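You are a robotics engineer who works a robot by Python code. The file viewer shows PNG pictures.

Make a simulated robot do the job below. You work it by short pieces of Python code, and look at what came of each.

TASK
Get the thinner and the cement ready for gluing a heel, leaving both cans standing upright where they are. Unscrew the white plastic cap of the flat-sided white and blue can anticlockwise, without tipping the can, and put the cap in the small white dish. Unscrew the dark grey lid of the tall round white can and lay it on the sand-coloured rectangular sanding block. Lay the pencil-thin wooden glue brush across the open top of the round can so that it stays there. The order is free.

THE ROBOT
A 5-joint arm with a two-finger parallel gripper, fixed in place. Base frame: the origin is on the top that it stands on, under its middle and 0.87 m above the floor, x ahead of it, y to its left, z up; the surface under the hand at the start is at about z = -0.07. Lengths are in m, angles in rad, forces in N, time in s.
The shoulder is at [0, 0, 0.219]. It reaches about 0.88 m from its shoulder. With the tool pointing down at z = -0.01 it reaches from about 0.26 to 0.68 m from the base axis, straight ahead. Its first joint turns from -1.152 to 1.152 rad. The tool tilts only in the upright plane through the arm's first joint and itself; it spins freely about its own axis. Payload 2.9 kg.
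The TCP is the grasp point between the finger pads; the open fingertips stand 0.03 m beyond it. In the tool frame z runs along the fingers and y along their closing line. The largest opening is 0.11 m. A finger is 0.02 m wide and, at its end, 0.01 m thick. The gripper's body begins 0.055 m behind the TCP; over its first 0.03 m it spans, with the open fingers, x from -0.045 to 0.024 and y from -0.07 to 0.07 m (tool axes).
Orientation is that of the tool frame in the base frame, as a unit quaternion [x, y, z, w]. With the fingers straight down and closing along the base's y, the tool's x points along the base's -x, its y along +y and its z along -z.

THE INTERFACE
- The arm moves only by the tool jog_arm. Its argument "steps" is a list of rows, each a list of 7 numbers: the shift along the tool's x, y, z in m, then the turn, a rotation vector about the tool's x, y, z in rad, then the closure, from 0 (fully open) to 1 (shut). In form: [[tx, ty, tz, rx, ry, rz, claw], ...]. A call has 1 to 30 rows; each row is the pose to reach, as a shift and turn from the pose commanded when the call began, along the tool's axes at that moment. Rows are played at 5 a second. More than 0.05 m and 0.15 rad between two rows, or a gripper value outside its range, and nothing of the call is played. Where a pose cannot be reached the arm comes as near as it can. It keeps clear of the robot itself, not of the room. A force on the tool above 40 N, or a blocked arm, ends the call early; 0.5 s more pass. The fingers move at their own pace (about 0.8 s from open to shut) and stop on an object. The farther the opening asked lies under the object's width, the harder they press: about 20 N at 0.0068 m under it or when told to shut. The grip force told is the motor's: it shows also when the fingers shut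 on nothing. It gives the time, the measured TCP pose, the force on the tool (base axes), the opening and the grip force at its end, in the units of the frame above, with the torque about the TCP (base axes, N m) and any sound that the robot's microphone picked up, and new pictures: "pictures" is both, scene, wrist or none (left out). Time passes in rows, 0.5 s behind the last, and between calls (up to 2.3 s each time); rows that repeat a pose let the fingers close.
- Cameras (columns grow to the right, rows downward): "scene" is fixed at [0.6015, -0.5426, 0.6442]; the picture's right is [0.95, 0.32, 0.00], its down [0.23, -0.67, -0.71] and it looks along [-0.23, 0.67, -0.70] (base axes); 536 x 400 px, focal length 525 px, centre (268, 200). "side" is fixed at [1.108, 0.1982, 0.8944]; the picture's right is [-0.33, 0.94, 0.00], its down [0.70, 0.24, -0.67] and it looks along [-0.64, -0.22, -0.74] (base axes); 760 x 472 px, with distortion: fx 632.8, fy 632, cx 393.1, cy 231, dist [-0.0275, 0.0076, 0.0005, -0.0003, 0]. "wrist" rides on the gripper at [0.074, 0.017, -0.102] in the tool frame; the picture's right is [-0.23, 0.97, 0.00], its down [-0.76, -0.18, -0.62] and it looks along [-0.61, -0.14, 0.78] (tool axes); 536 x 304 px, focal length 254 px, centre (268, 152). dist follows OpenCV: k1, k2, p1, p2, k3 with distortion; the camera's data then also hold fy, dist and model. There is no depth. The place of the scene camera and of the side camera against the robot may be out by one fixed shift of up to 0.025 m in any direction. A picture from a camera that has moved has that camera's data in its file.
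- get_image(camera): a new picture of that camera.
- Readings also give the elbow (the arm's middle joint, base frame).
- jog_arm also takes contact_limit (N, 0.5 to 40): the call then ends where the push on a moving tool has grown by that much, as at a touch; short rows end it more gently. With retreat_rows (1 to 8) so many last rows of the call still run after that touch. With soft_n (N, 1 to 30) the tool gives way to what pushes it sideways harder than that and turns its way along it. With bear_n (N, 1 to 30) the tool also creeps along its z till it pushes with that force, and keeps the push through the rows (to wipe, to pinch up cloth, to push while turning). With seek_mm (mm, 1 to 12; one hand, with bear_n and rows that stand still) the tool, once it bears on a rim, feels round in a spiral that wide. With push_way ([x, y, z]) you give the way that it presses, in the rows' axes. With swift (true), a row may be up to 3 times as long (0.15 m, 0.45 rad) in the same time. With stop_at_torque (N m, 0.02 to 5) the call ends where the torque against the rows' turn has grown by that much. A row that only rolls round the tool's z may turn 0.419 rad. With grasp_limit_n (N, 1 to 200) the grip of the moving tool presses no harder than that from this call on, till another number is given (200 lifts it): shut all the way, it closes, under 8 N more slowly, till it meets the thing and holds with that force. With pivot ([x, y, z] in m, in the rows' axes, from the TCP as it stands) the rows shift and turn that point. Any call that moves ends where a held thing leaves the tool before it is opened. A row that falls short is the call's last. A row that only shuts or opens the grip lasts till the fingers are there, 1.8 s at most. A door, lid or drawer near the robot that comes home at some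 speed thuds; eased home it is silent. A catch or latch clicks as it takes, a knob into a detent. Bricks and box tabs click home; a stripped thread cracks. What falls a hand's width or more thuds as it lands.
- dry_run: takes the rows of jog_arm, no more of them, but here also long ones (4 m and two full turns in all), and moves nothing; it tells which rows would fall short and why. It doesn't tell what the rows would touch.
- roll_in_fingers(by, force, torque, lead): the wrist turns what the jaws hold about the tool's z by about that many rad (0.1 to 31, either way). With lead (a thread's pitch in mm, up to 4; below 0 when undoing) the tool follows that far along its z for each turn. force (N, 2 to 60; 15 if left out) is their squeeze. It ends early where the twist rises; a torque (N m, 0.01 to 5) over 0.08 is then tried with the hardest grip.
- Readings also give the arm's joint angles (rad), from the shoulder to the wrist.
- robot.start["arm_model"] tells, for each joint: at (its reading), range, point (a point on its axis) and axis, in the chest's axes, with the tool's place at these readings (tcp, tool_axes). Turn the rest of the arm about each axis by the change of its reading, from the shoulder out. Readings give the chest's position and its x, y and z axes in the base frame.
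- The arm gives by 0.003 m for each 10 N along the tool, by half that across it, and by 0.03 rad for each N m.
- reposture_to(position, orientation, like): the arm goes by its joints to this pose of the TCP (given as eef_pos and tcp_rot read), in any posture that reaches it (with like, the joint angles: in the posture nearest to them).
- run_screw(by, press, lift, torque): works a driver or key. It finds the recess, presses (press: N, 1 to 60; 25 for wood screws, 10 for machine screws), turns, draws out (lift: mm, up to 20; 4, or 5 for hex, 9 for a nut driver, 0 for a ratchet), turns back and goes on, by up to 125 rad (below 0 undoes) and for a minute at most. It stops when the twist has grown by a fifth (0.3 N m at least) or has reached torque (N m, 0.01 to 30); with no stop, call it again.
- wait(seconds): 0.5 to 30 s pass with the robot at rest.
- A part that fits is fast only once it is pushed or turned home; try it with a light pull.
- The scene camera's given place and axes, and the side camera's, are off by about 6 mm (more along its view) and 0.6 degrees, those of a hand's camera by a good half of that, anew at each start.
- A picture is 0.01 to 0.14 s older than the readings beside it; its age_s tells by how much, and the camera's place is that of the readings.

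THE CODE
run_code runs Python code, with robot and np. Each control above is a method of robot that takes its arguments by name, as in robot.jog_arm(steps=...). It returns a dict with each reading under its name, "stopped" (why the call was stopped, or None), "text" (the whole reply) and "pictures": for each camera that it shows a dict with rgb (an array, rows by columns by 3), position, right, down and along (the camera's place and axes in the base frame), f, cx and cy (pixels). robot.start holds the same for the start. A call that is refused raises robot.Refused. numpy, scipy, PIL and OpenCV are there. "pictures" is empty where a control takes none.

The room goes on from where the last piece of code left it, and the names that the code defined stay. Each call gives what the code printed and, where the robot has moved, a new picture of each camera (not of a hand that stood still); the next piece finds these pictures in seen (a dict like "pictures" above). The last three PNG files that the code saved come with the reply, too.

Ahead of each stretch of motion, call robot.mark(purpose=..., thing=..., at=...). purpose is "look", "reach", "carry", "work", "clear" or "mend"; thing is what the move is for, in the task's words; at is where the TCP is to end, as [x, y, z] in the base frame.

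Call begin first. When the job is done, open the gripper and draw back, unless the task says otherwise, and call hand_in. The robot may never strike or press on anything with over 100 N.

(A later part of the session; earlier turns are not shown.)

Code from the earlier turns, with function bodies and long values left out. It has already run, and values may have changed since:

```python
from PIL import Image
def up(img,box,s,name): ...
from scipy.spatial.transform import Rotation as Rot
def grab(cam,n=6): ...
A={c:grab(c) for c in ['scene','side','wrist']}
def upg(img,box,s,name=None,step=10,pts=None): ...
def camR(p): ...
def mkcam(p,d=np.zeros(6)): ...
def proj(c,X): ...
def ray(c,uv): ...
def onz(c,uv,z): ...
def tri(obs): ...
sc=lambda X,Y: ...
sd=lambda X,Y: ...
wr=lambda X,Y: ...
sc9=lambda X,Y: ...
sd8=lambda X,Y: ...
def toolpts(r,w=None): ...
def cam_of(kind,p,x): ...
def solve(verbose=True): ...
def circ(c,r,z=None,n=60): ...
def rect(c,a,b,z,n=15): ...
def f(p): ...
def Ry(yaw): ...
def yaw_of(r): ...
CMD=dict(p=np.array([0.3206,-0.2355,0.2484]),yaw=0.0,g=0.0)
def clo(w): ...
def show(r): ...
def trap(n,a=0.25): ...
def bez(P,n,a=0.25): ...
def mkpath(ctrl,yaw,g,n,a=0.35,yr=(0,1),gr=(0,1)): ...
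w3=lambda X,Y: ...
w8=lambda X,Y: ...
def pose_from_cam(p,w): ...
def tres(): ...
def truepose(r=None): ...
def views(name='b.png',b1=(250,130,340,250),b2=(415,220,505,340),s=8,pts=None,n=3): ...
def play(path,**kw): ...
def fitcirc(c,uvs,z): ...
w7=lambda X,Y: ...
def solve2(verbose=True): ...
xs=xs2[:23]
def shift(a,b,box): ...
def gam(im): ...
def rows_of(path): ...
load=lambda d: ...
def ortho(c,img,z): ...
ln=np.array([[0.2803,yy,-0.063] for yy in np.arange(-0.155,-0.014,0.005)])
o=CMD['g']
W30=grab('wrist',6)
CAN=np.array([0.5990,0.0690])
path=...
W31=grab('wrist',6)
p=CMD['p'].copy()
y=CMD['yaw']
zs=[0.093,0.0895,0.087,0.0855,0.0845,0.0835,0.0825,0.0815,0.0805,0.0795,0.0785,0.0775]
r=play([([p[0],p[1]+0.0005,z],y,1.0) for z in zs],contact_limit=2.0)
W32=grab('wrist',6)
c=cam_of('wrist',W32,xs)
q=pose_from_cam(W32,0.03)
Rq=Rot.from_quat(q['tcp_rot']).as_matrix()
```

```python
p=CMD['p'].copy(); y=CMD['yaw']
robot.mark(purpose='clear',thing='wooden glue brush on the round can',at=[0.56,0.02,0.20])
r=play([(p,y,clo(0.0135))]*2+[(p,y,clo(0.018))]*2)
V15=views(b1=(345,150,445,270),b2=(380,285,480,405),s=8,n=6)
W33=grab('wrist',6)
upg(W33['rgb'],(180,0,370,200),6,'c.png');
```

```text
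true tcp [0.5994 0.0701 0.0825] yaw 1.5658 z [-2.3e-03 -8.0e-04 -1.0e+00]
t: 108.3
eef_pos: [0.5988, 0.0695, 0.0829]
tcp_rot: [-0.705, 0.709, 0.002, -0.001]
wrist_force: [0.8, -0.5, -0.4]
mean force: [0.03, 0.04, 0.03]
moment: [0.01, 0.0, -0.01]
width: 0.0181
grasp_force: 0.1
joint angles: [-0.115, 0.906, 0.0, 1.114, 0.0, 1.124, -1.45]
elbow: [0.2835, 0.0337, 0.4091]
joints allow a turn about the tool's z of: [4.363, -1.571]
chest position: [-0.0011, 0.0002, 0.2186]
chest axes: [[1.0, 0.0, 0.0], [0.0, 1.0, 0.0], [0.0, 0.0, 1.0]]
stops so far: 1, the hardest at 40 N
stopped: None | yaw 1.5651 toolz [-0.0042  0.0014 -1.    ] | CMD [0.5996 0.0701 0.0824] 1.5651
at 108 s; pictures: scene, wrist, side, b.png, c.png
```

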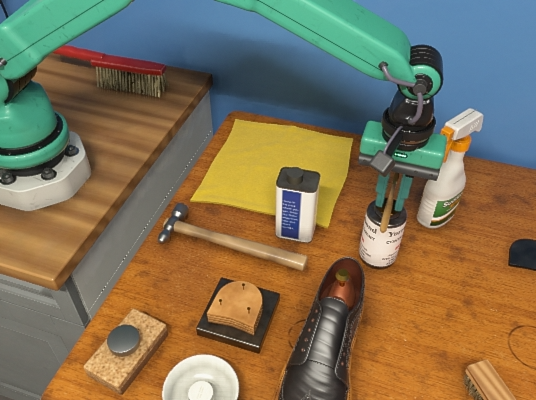

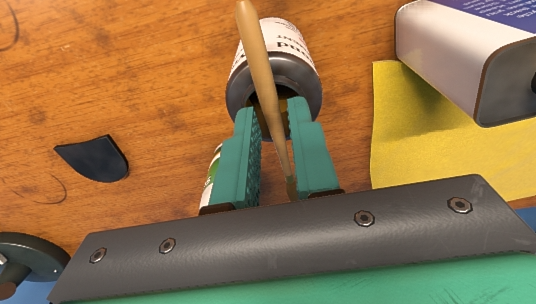

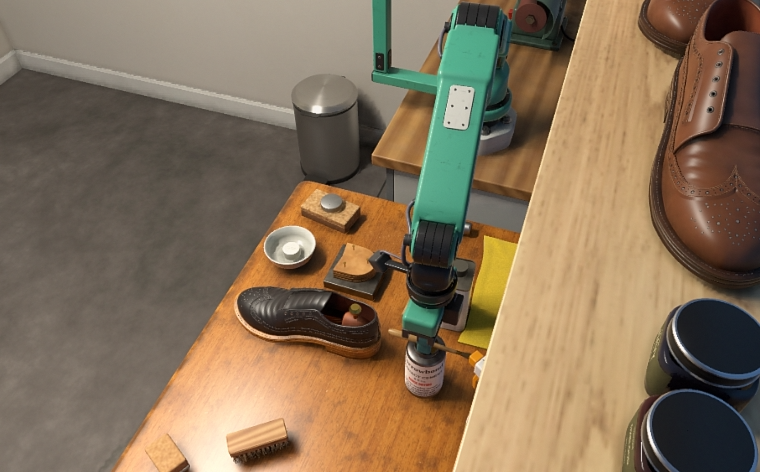

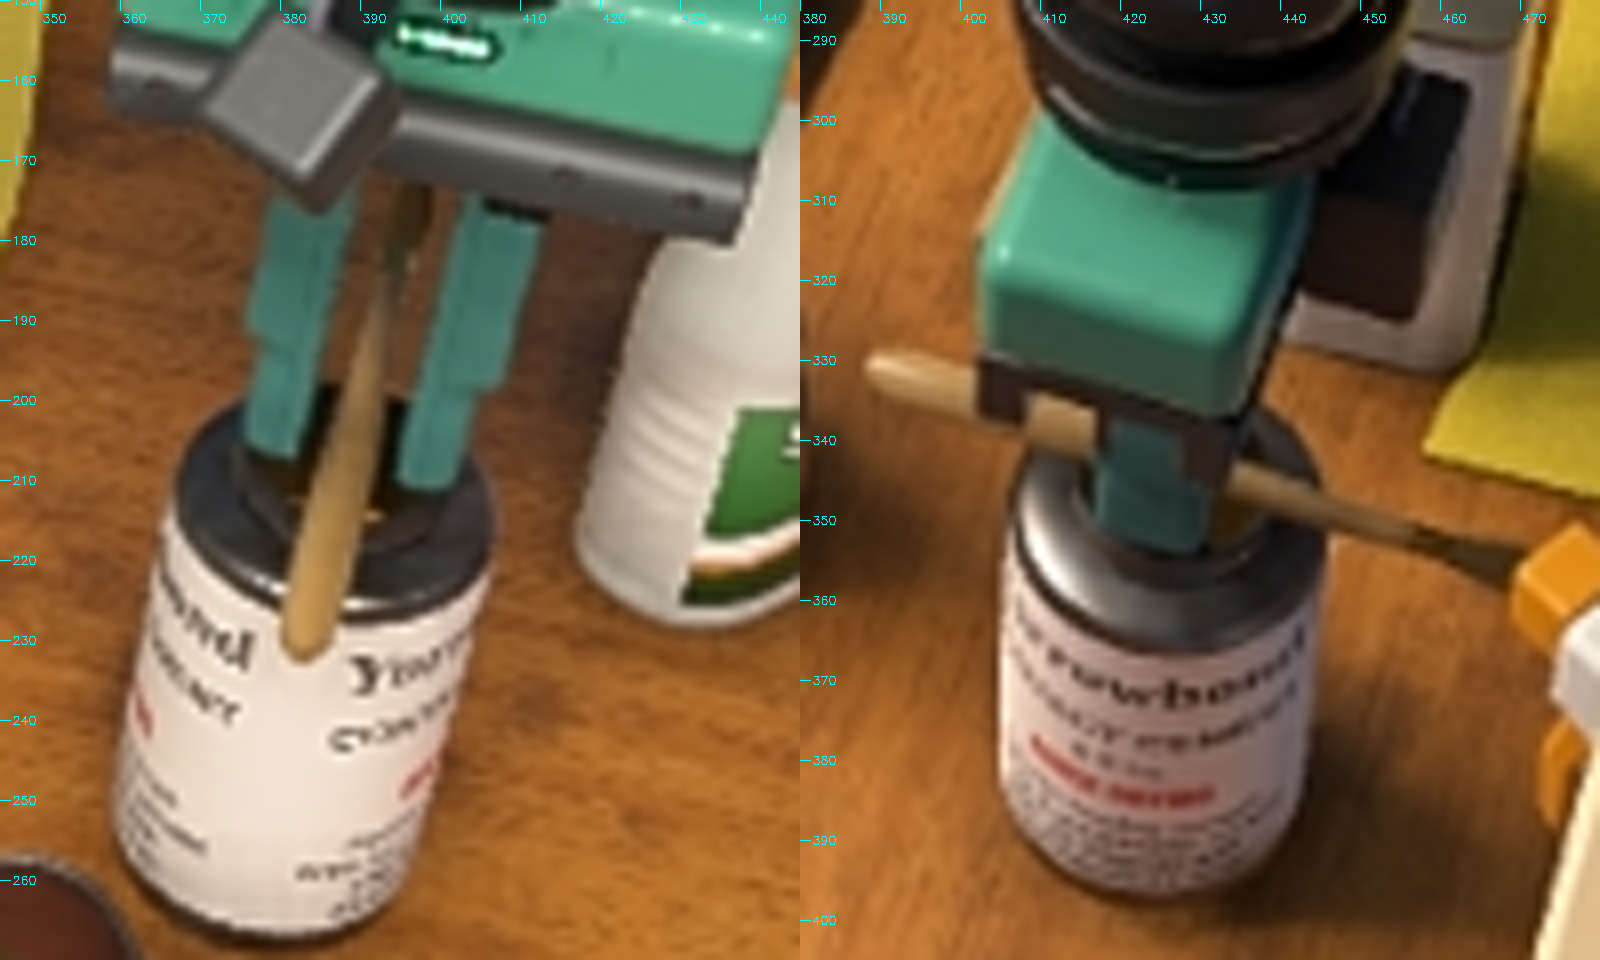

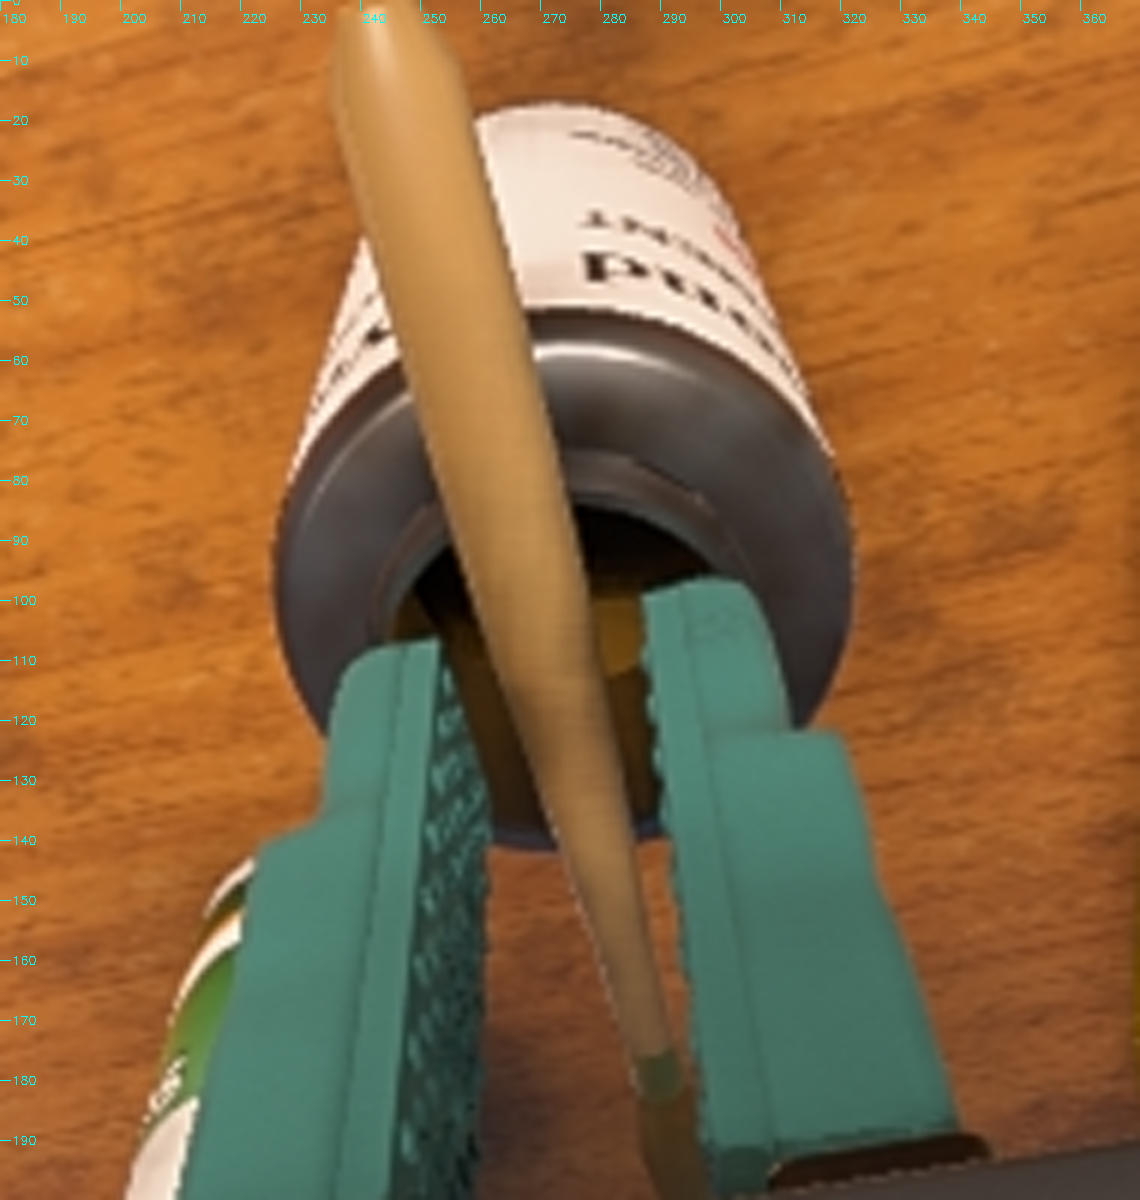

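```python
p=CMD['p'].copy(); y=CMD['yaw']; end=[0.50,-0.07,0.24]
robot.mark(purpose='clear',thing='wooden glue brush on the round can',at=end)
path=[(p+[0,0,dz],y,clo(w)) for dz,w in ((0.002,0.018),(0.006,0.022),(0.013,0.028),(0.024,0.036),(0.04,0.048))]
Q=bez([p+[0,0,0.04],p+[0,0,0.13],end],9,0.3)
Q=bez([p+[0,0,0.04],p+[0,0,0.13],end],100,0.001)[[9,22,37,52,67,80,90,96,99]]
path+=[(q_,y,clo(min(0.11,0.06+0.012*i))) for i,q_ in enumerate(Q)]
r=play(path)
F={c:grab(c) for c in ['scene','side','wrist']}
up(F['scene']['rgb'],(0,0,536,400),3,'a.png')
up(F['side']['rgb'],(200,150,560,472),4,'b.png')
D=np.abs(F['scene']['rgb'].astype(int)-A['scene']['rgb']).clip(0,85).astype(np.uint8)*3
up(D,(0,0,536,400),2,'c.png')
```

```text
true tcp [ 0.4995 -0.0707  0.2413] yaw 1.5671 z [-1.e-03 -9.e-04 -1.e+00]
t: 111.6
eef_pos: [0.4987, -0.0717, 0.2413]
tcp_rot: [-0.705, 0.709, 0.001, -0.001]
wrist_force: [0.2, -0.1, 0.0]
moment: [0.0, 0.01, 0.01]
width: 0.1084
grasp_force: 0.1
joint angles: [0.14, 0.44, 0.0, 1.428, 0.0, 1.274, -1.705]
elbow: [0.1666, -0.0247, 0.5116]
joints allow a turn about the tool's z of: [4.712, -1.222]
chest position: [-0.0011, 0.0002, 0.2186]
chest axes: [[1.0, 0.0, 0.0], [0.0, 1.0, 0.0], [0.0, 0.0, 1.0]]
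stops so far: 1, the hardest at 40 N
stopped: None | yaw 1.5651 toolz [-0.0028  0.     -1.    ] | CMD [ 0.5  -0.07  0.24] 1.5651
at 112 s; pictures: scene, wrist, side, a.png, b.png, c.png
```

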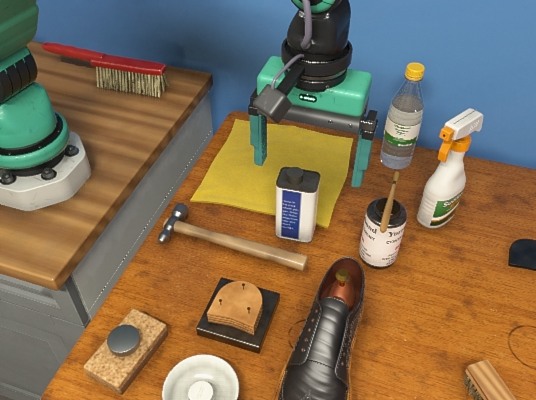

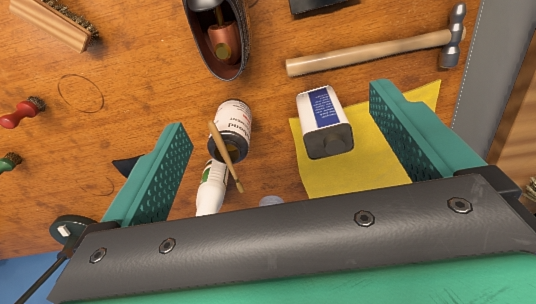

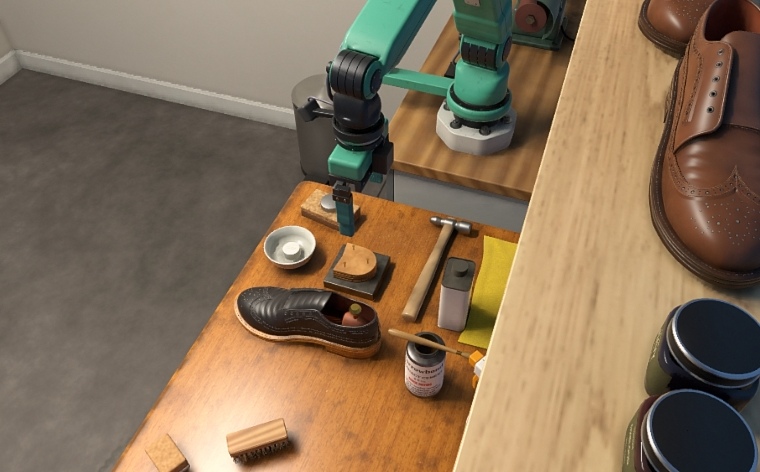

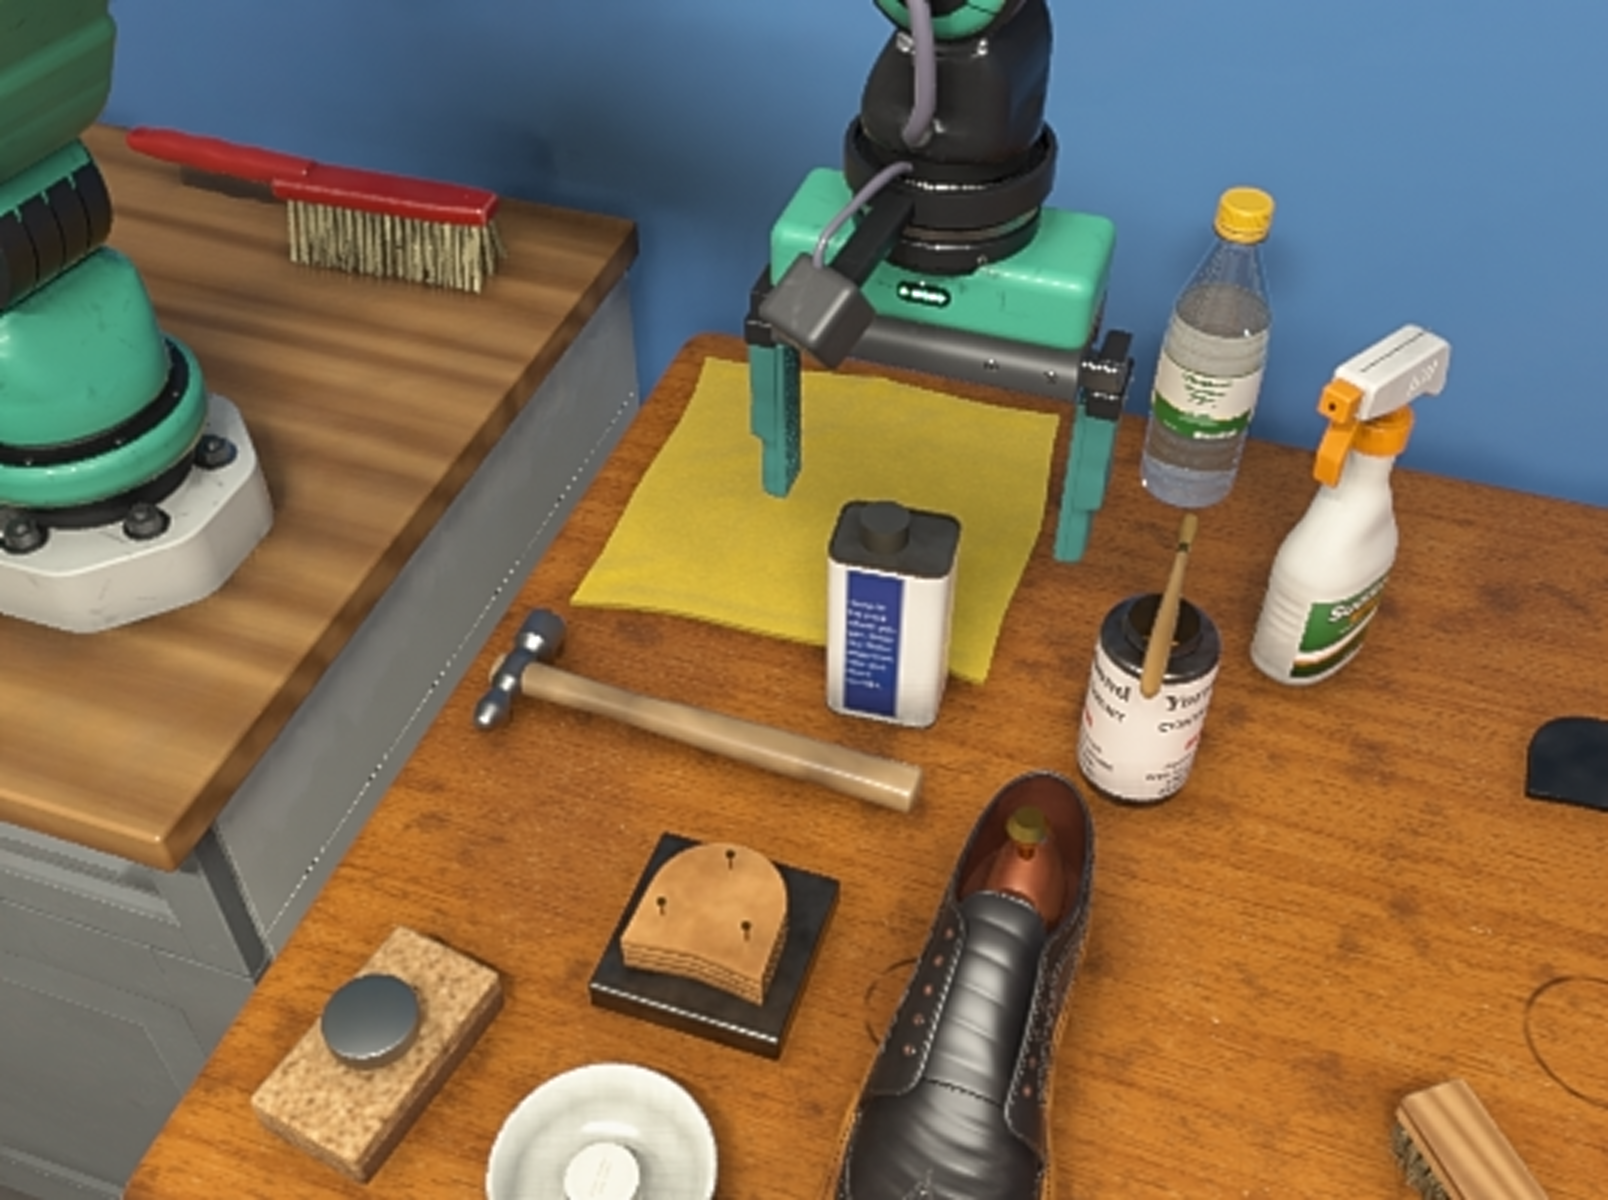

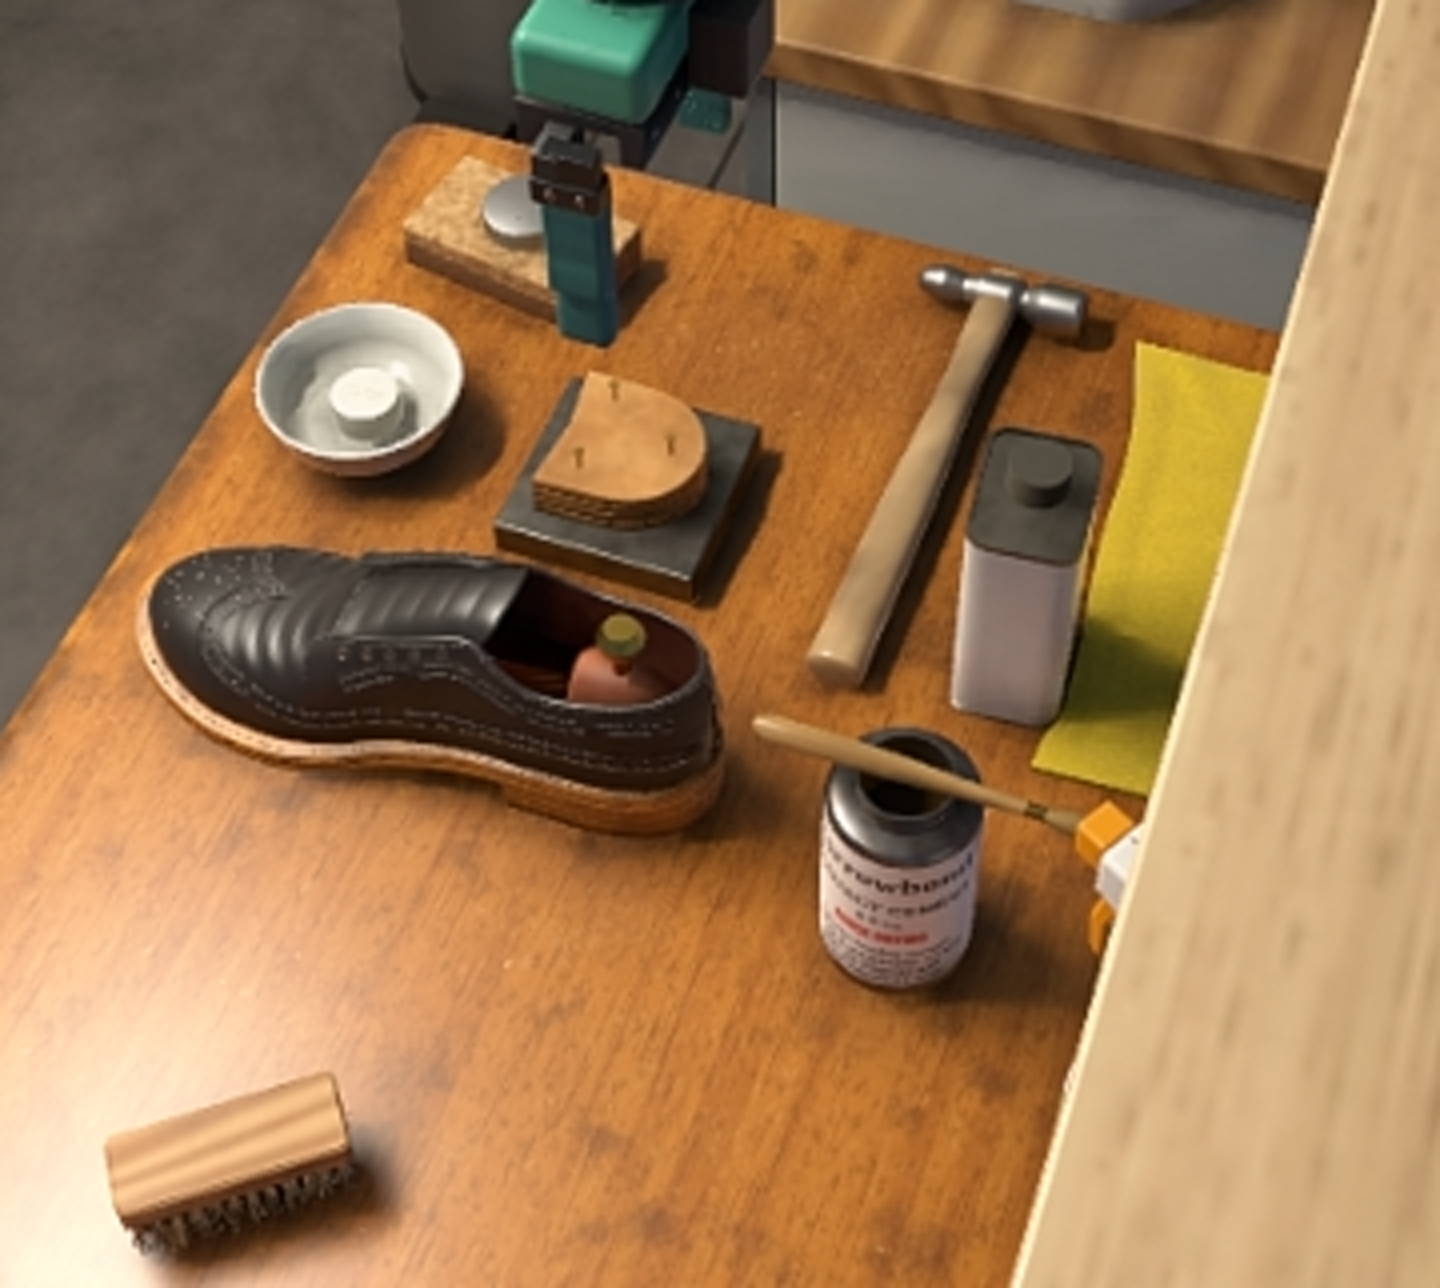

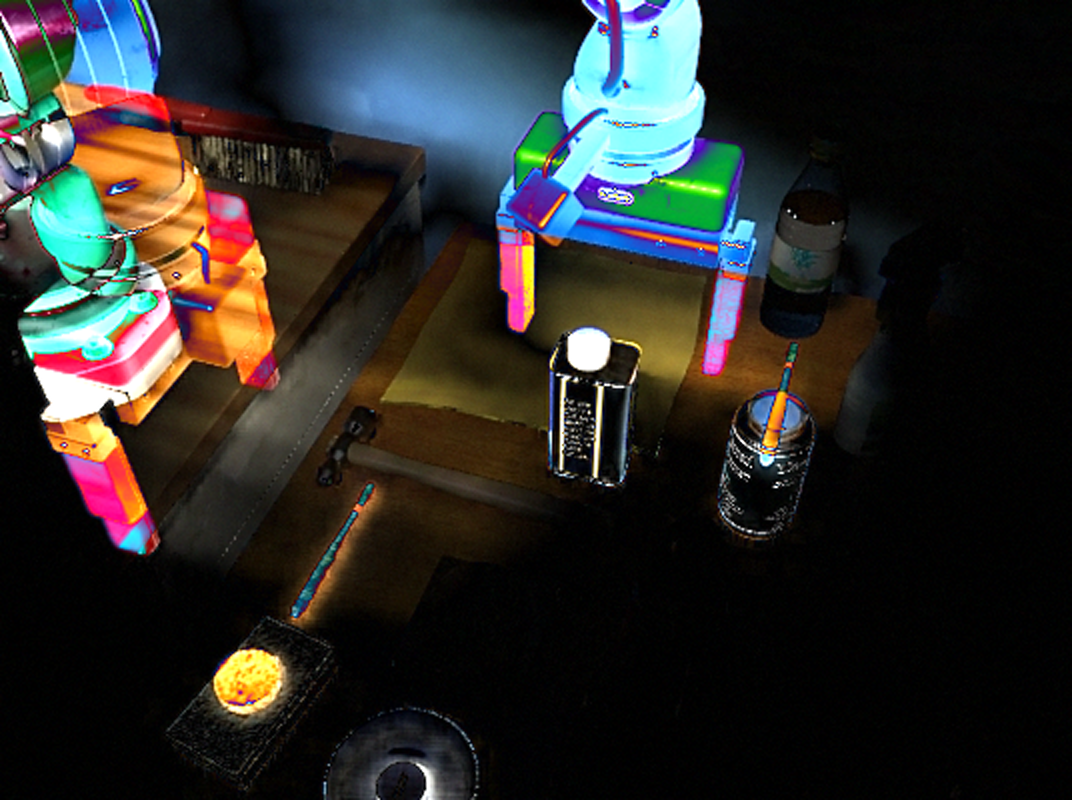

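```python
print(shift(V15[0]['rgb'],F['scene']['rgb'],(376,224,390,237)), shift(V15[1]['rgb'],F['side']['rgb'],(383,324,399,339)))
Image.fromarray(np.hstack([upg(V15[0]['rgb'],(360,165,415,240),12),upg(F['scene']['rgb'],(360,165,415,240),12)])).save('c.png')
```

```text
[-0. -0.] [0.   0.01]
at 112 s; pictures: c.png
```

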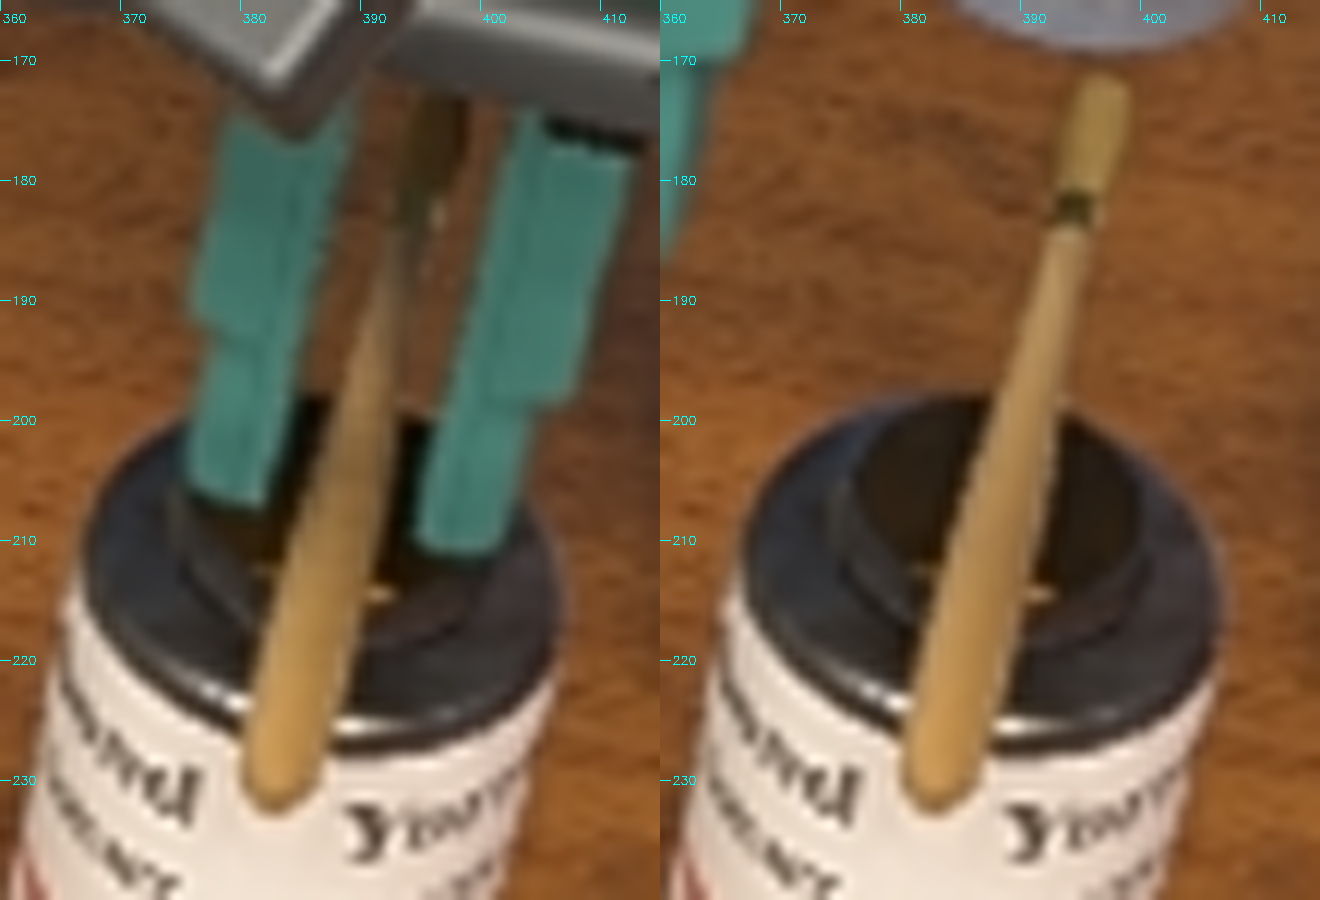

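Request:
hand_in()

```text
Handed in.
```

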